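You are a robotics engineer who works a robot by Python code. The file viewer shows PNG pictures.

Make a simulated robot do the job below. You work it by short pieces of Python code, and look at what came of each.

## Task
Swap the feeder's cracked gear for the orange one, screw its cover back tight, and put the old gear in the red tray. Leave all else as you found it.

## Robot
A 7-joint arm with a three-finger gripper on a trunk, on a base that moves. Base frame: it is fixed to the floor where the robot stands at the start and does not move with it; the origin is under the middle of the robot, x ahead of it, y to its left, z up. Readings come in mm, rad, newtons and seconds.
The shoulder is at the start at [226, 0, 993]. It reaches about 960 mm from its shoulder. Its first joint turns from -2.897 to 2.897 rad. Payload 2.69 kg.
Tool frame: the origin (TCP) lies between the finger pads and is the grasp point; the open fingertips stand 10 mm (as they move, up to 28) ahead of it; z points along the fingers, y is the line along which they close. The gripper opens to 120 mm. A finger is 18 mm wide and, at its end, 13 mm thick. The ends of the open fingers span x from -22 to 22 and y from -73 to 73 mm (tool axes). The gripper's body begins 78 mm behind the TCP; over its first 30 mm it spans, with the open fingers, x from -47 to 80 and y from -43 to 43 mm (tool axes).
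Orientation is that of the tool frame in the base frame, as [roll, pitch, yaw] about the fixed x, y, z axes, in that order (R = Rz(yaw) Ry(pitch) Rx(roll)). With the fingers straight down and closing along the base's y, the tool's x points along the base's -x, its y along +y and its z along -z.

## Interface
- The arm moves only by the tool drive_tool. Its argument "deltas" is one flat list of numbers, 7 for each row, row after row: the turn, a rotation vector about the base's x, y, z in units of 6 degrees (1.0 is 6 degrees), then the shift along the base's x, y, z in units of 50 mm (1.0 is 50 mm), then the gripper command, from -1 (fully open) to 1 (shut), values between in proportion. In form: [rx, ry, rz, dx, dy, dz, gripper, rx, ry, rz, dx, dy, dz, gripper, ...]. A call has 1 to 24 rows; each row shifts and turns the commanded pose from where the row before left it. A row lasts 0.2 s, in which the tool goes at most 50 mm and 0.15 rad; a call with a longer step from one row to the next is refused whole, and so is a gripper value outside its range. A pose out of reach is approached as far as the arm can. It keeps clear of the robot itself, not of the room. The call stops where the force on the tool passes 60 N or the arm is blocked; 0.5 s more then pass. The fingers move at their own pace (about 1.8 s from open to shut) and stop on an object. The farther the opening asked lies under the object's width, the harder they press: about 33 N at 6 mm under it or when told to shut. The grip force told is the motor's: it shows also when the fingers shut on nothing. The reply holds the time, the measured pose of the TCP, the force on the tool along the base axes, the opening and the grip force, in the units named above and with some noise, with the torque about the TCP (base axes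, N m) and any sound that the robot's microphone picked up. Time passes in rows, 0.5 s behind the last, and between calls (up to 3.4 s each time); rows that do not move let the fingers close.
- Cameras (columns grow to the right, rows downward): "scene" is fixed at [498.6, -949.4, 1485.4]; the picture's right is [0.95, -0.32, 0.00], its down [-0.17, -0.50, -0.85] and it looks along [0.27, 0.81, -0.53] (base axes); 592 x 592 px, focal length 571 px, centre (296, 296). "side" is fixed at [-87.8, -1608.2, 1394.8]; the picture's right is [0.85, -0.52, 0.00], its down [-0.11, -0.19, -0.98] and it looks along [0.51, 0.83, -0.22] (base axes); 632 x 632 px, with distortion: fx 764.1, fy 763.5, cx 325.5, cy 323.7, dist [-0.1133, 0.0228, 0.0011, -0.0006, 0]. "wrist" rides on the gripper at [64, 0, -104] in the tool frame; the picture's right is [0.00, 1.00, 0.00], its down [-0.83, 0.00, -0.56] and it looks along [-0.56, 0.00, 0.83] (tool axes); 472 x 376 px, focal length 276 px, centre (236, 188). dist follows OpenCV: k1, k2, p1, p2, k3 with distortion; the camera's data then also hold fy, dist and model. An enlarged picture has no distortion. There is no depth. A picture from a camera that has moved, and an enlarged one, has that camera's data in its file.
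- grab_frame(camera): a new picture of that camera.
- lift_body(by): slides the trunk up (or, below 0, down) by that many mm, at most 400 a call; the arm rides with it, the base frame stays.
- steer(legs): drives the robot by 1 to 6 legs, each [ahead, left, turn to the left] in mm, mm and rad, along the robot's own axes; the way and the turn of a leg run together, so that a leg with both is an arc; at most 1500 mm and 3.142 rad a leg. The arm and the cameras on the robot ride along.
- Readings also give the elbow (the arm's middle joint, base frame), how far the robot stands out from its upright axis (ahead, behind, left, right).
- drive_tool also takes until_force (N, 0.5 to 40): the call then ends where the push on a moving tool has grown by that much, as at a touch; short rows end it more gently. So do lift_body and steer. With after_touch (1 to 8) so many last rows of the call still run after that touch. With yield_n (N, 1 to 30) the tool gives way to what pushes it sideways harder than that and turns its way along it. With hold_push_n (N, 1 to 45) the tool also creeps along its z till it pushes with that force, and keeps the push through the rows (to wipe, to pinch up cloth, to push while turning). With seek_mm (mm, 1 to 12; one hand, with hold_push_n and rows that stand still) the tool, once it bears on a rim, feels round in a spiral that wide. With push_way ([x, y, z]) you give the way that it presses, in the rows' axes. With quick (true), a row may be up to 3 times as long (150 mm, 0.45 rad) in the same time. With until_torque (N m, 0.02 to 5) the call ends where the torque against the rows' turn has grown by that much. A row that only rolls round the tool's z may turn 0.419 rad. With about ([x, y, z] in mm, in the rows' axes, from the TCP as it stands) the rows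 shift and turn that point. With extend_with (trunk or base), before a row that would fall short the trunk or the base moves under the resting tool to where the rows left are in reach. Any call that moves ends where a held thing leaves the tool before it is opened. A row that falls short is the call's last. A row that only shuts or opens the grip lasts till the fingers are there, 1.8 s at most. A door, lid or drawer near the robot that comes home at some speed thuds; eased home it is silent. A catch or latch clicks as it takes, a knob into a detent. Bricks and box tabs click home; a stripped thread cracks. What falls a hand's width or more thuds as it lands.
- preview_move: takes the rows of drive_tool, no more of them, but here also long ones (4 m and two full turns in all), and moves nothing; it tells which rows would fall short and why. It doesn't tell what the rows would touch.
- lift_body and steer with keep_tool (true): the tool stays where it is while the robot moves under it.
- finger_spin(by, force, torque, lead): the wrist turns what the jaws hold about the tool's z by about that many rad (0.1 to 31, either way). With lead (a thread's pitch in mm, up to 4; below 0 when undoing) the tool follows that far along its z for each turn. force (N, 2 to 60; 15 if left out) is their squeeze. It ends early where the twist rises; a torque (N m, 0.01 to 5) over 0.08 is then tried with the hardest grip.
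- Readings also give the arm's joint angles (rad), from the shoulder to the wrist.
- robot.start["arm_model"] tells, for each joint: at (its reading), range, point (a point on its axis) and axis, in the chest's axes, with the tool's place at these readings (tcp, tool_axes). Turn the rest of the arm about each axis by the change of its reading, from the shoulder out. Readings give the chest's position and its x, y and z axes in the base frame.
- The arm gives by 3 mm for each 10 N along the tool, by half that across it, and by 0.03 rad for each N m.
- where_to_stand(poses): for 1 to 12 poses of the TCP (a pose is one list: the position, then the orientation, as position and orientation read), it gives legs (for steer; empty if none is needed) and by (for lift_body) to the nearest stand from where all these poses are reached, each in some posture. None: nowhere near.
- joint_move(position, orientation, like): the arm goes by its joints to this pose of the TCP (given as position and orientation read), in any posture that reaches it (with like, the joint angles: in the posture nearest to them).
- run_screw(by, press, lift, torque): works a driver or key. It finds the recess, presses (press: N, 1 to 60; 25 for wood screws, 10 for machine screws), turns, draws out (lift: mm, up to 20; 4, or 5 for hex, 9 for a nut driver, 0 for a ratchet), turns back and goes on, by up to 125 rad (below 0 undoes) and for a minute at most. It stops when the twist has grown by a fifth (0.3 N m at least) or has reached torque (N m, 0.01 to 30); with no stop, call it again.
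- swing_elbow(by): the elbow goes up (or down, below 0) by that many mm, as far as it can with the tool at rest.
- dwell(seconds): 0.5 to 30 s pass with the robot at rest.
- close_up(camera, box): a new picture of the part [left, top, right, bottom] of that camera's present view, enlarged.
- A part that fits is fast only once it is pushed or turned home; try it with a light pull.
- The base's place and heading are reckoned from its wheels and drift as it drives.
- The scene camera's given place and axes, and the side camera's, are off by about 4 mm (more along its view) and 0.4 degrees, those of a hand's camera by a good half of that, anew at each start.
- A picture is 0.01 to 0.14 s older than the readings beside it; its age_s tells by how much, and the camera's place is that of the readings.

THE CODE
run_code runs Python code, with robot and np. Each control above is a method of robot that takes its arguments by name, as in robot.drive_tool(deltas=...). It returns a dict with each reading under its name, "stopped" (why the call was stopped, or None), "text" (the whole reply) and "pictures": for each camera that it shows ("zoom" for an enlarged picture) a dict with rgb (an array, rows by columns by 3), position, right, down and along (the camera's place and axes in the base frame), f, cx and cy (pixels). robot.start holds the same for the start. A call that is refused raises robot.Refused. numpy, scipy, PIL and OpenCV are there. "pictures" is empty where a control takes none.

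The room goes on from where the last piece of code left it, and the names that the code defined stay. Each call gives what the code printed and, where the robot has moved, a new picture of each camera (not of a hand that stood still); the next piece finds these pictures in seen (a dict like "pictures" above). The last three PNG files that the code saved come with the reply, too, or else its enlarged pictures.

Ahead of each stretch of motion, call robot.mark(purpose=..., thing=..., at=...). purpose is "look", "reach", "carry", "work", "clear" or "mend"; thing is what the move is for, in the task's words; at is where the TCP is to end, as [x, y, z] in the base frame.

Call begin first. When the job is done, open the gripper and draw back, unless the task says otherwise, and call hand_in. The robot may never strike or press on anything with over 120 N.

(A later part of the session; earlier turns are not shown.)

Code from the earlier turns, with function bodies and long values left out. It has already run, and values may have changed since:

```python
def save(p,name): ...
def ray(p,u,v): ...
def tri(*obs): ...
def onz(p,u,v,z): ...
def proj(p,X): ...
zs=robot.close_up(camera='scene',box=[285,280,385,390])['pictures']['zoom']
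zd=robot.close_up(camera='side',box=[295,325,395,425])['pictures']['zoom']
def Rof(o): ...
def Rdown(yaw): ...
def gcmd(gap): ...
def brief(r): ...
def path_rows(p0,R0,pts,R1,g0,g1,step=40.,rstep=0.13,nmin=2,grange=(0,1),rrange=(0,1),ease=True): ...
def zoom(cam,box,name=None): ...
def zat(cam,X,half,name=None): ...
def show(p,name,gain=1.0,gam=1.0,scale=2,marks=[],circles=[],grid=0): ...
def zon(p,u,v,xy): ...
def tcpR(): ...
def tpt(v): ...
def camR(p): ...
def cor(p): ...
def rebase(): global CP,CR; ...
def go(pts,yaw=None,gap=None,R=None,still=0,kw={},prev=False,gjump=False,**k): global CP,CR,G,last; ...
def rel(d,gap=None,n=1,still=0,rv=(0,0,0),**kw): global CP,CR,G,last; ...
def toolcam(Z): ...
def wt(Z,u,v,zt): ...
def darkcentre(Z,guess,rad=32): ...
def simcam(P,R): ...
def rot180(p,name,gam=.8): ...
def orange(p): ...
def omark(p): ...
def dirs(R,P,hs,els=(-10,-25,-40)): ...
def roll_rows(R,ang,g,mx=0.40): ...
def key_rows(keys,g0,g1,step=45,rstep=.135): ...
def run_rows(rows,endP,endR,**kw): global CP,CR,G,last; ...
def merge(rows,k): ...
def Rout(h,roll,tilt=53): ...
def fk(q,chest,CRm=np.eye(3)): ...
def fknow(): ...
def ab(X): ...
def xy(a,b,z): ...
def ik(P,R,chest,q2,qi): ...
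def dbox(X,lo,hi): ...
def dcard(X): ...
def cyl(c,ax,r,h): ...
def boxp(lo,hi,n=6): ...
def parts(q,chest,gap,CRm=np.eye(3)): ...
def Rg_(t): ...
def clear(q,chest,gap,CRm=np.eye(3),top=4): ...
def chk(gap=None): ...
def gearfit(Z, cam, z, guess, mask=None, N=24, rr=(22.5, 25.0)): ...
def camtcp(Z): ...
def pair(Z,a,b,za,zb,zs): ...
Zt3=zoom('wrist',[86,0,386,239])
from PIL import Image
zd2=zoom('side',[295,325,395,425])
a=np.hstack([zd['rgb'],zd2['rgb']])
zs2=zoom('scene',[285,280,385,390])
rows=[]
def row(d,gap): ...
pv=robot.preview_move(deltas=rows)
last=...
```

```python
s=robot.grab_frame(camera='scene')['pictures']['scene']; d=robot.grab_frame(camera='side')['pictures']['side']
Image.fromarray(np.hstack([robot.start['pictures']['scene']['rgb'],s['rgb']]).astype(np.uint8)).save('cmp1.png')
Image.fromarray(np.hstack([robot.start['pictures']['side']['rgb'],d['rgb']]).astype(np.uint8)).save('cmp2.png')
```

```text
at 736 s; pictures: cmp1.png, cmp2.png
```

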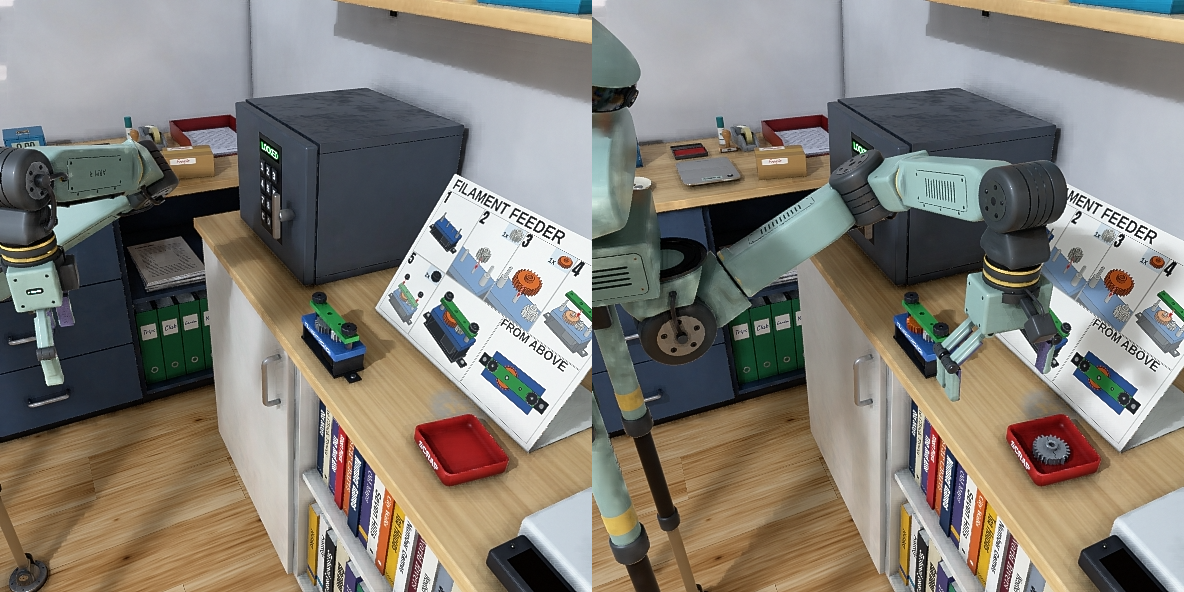

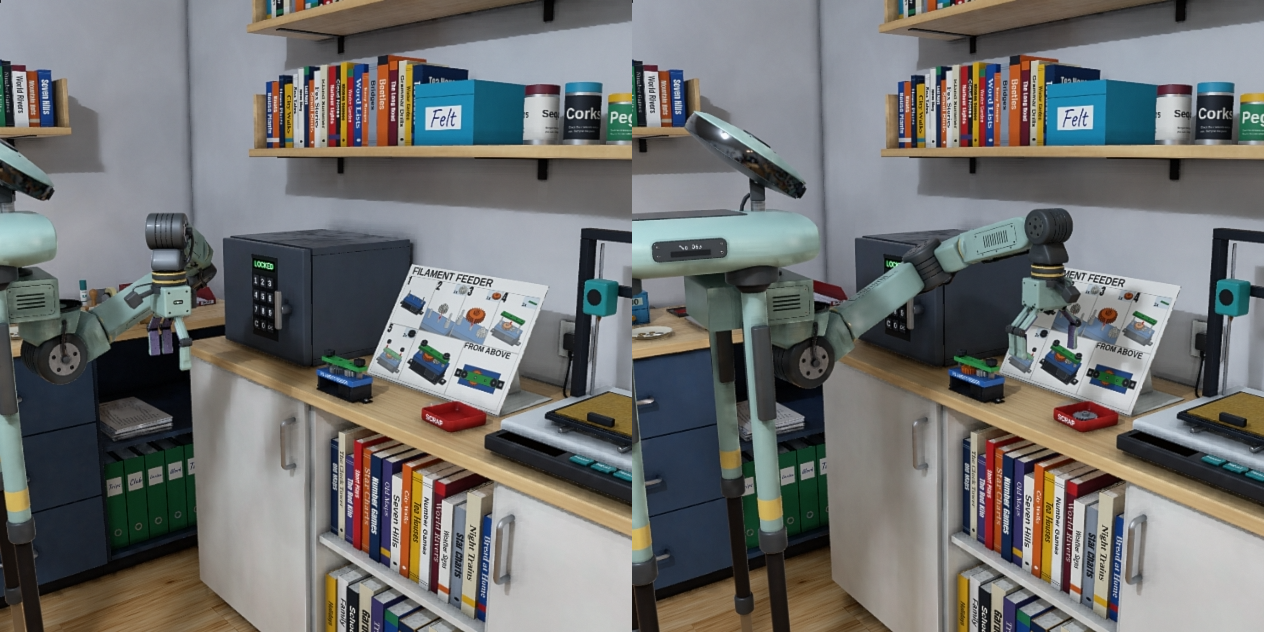

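Request:
hand_in()

```text
Handed in.
```

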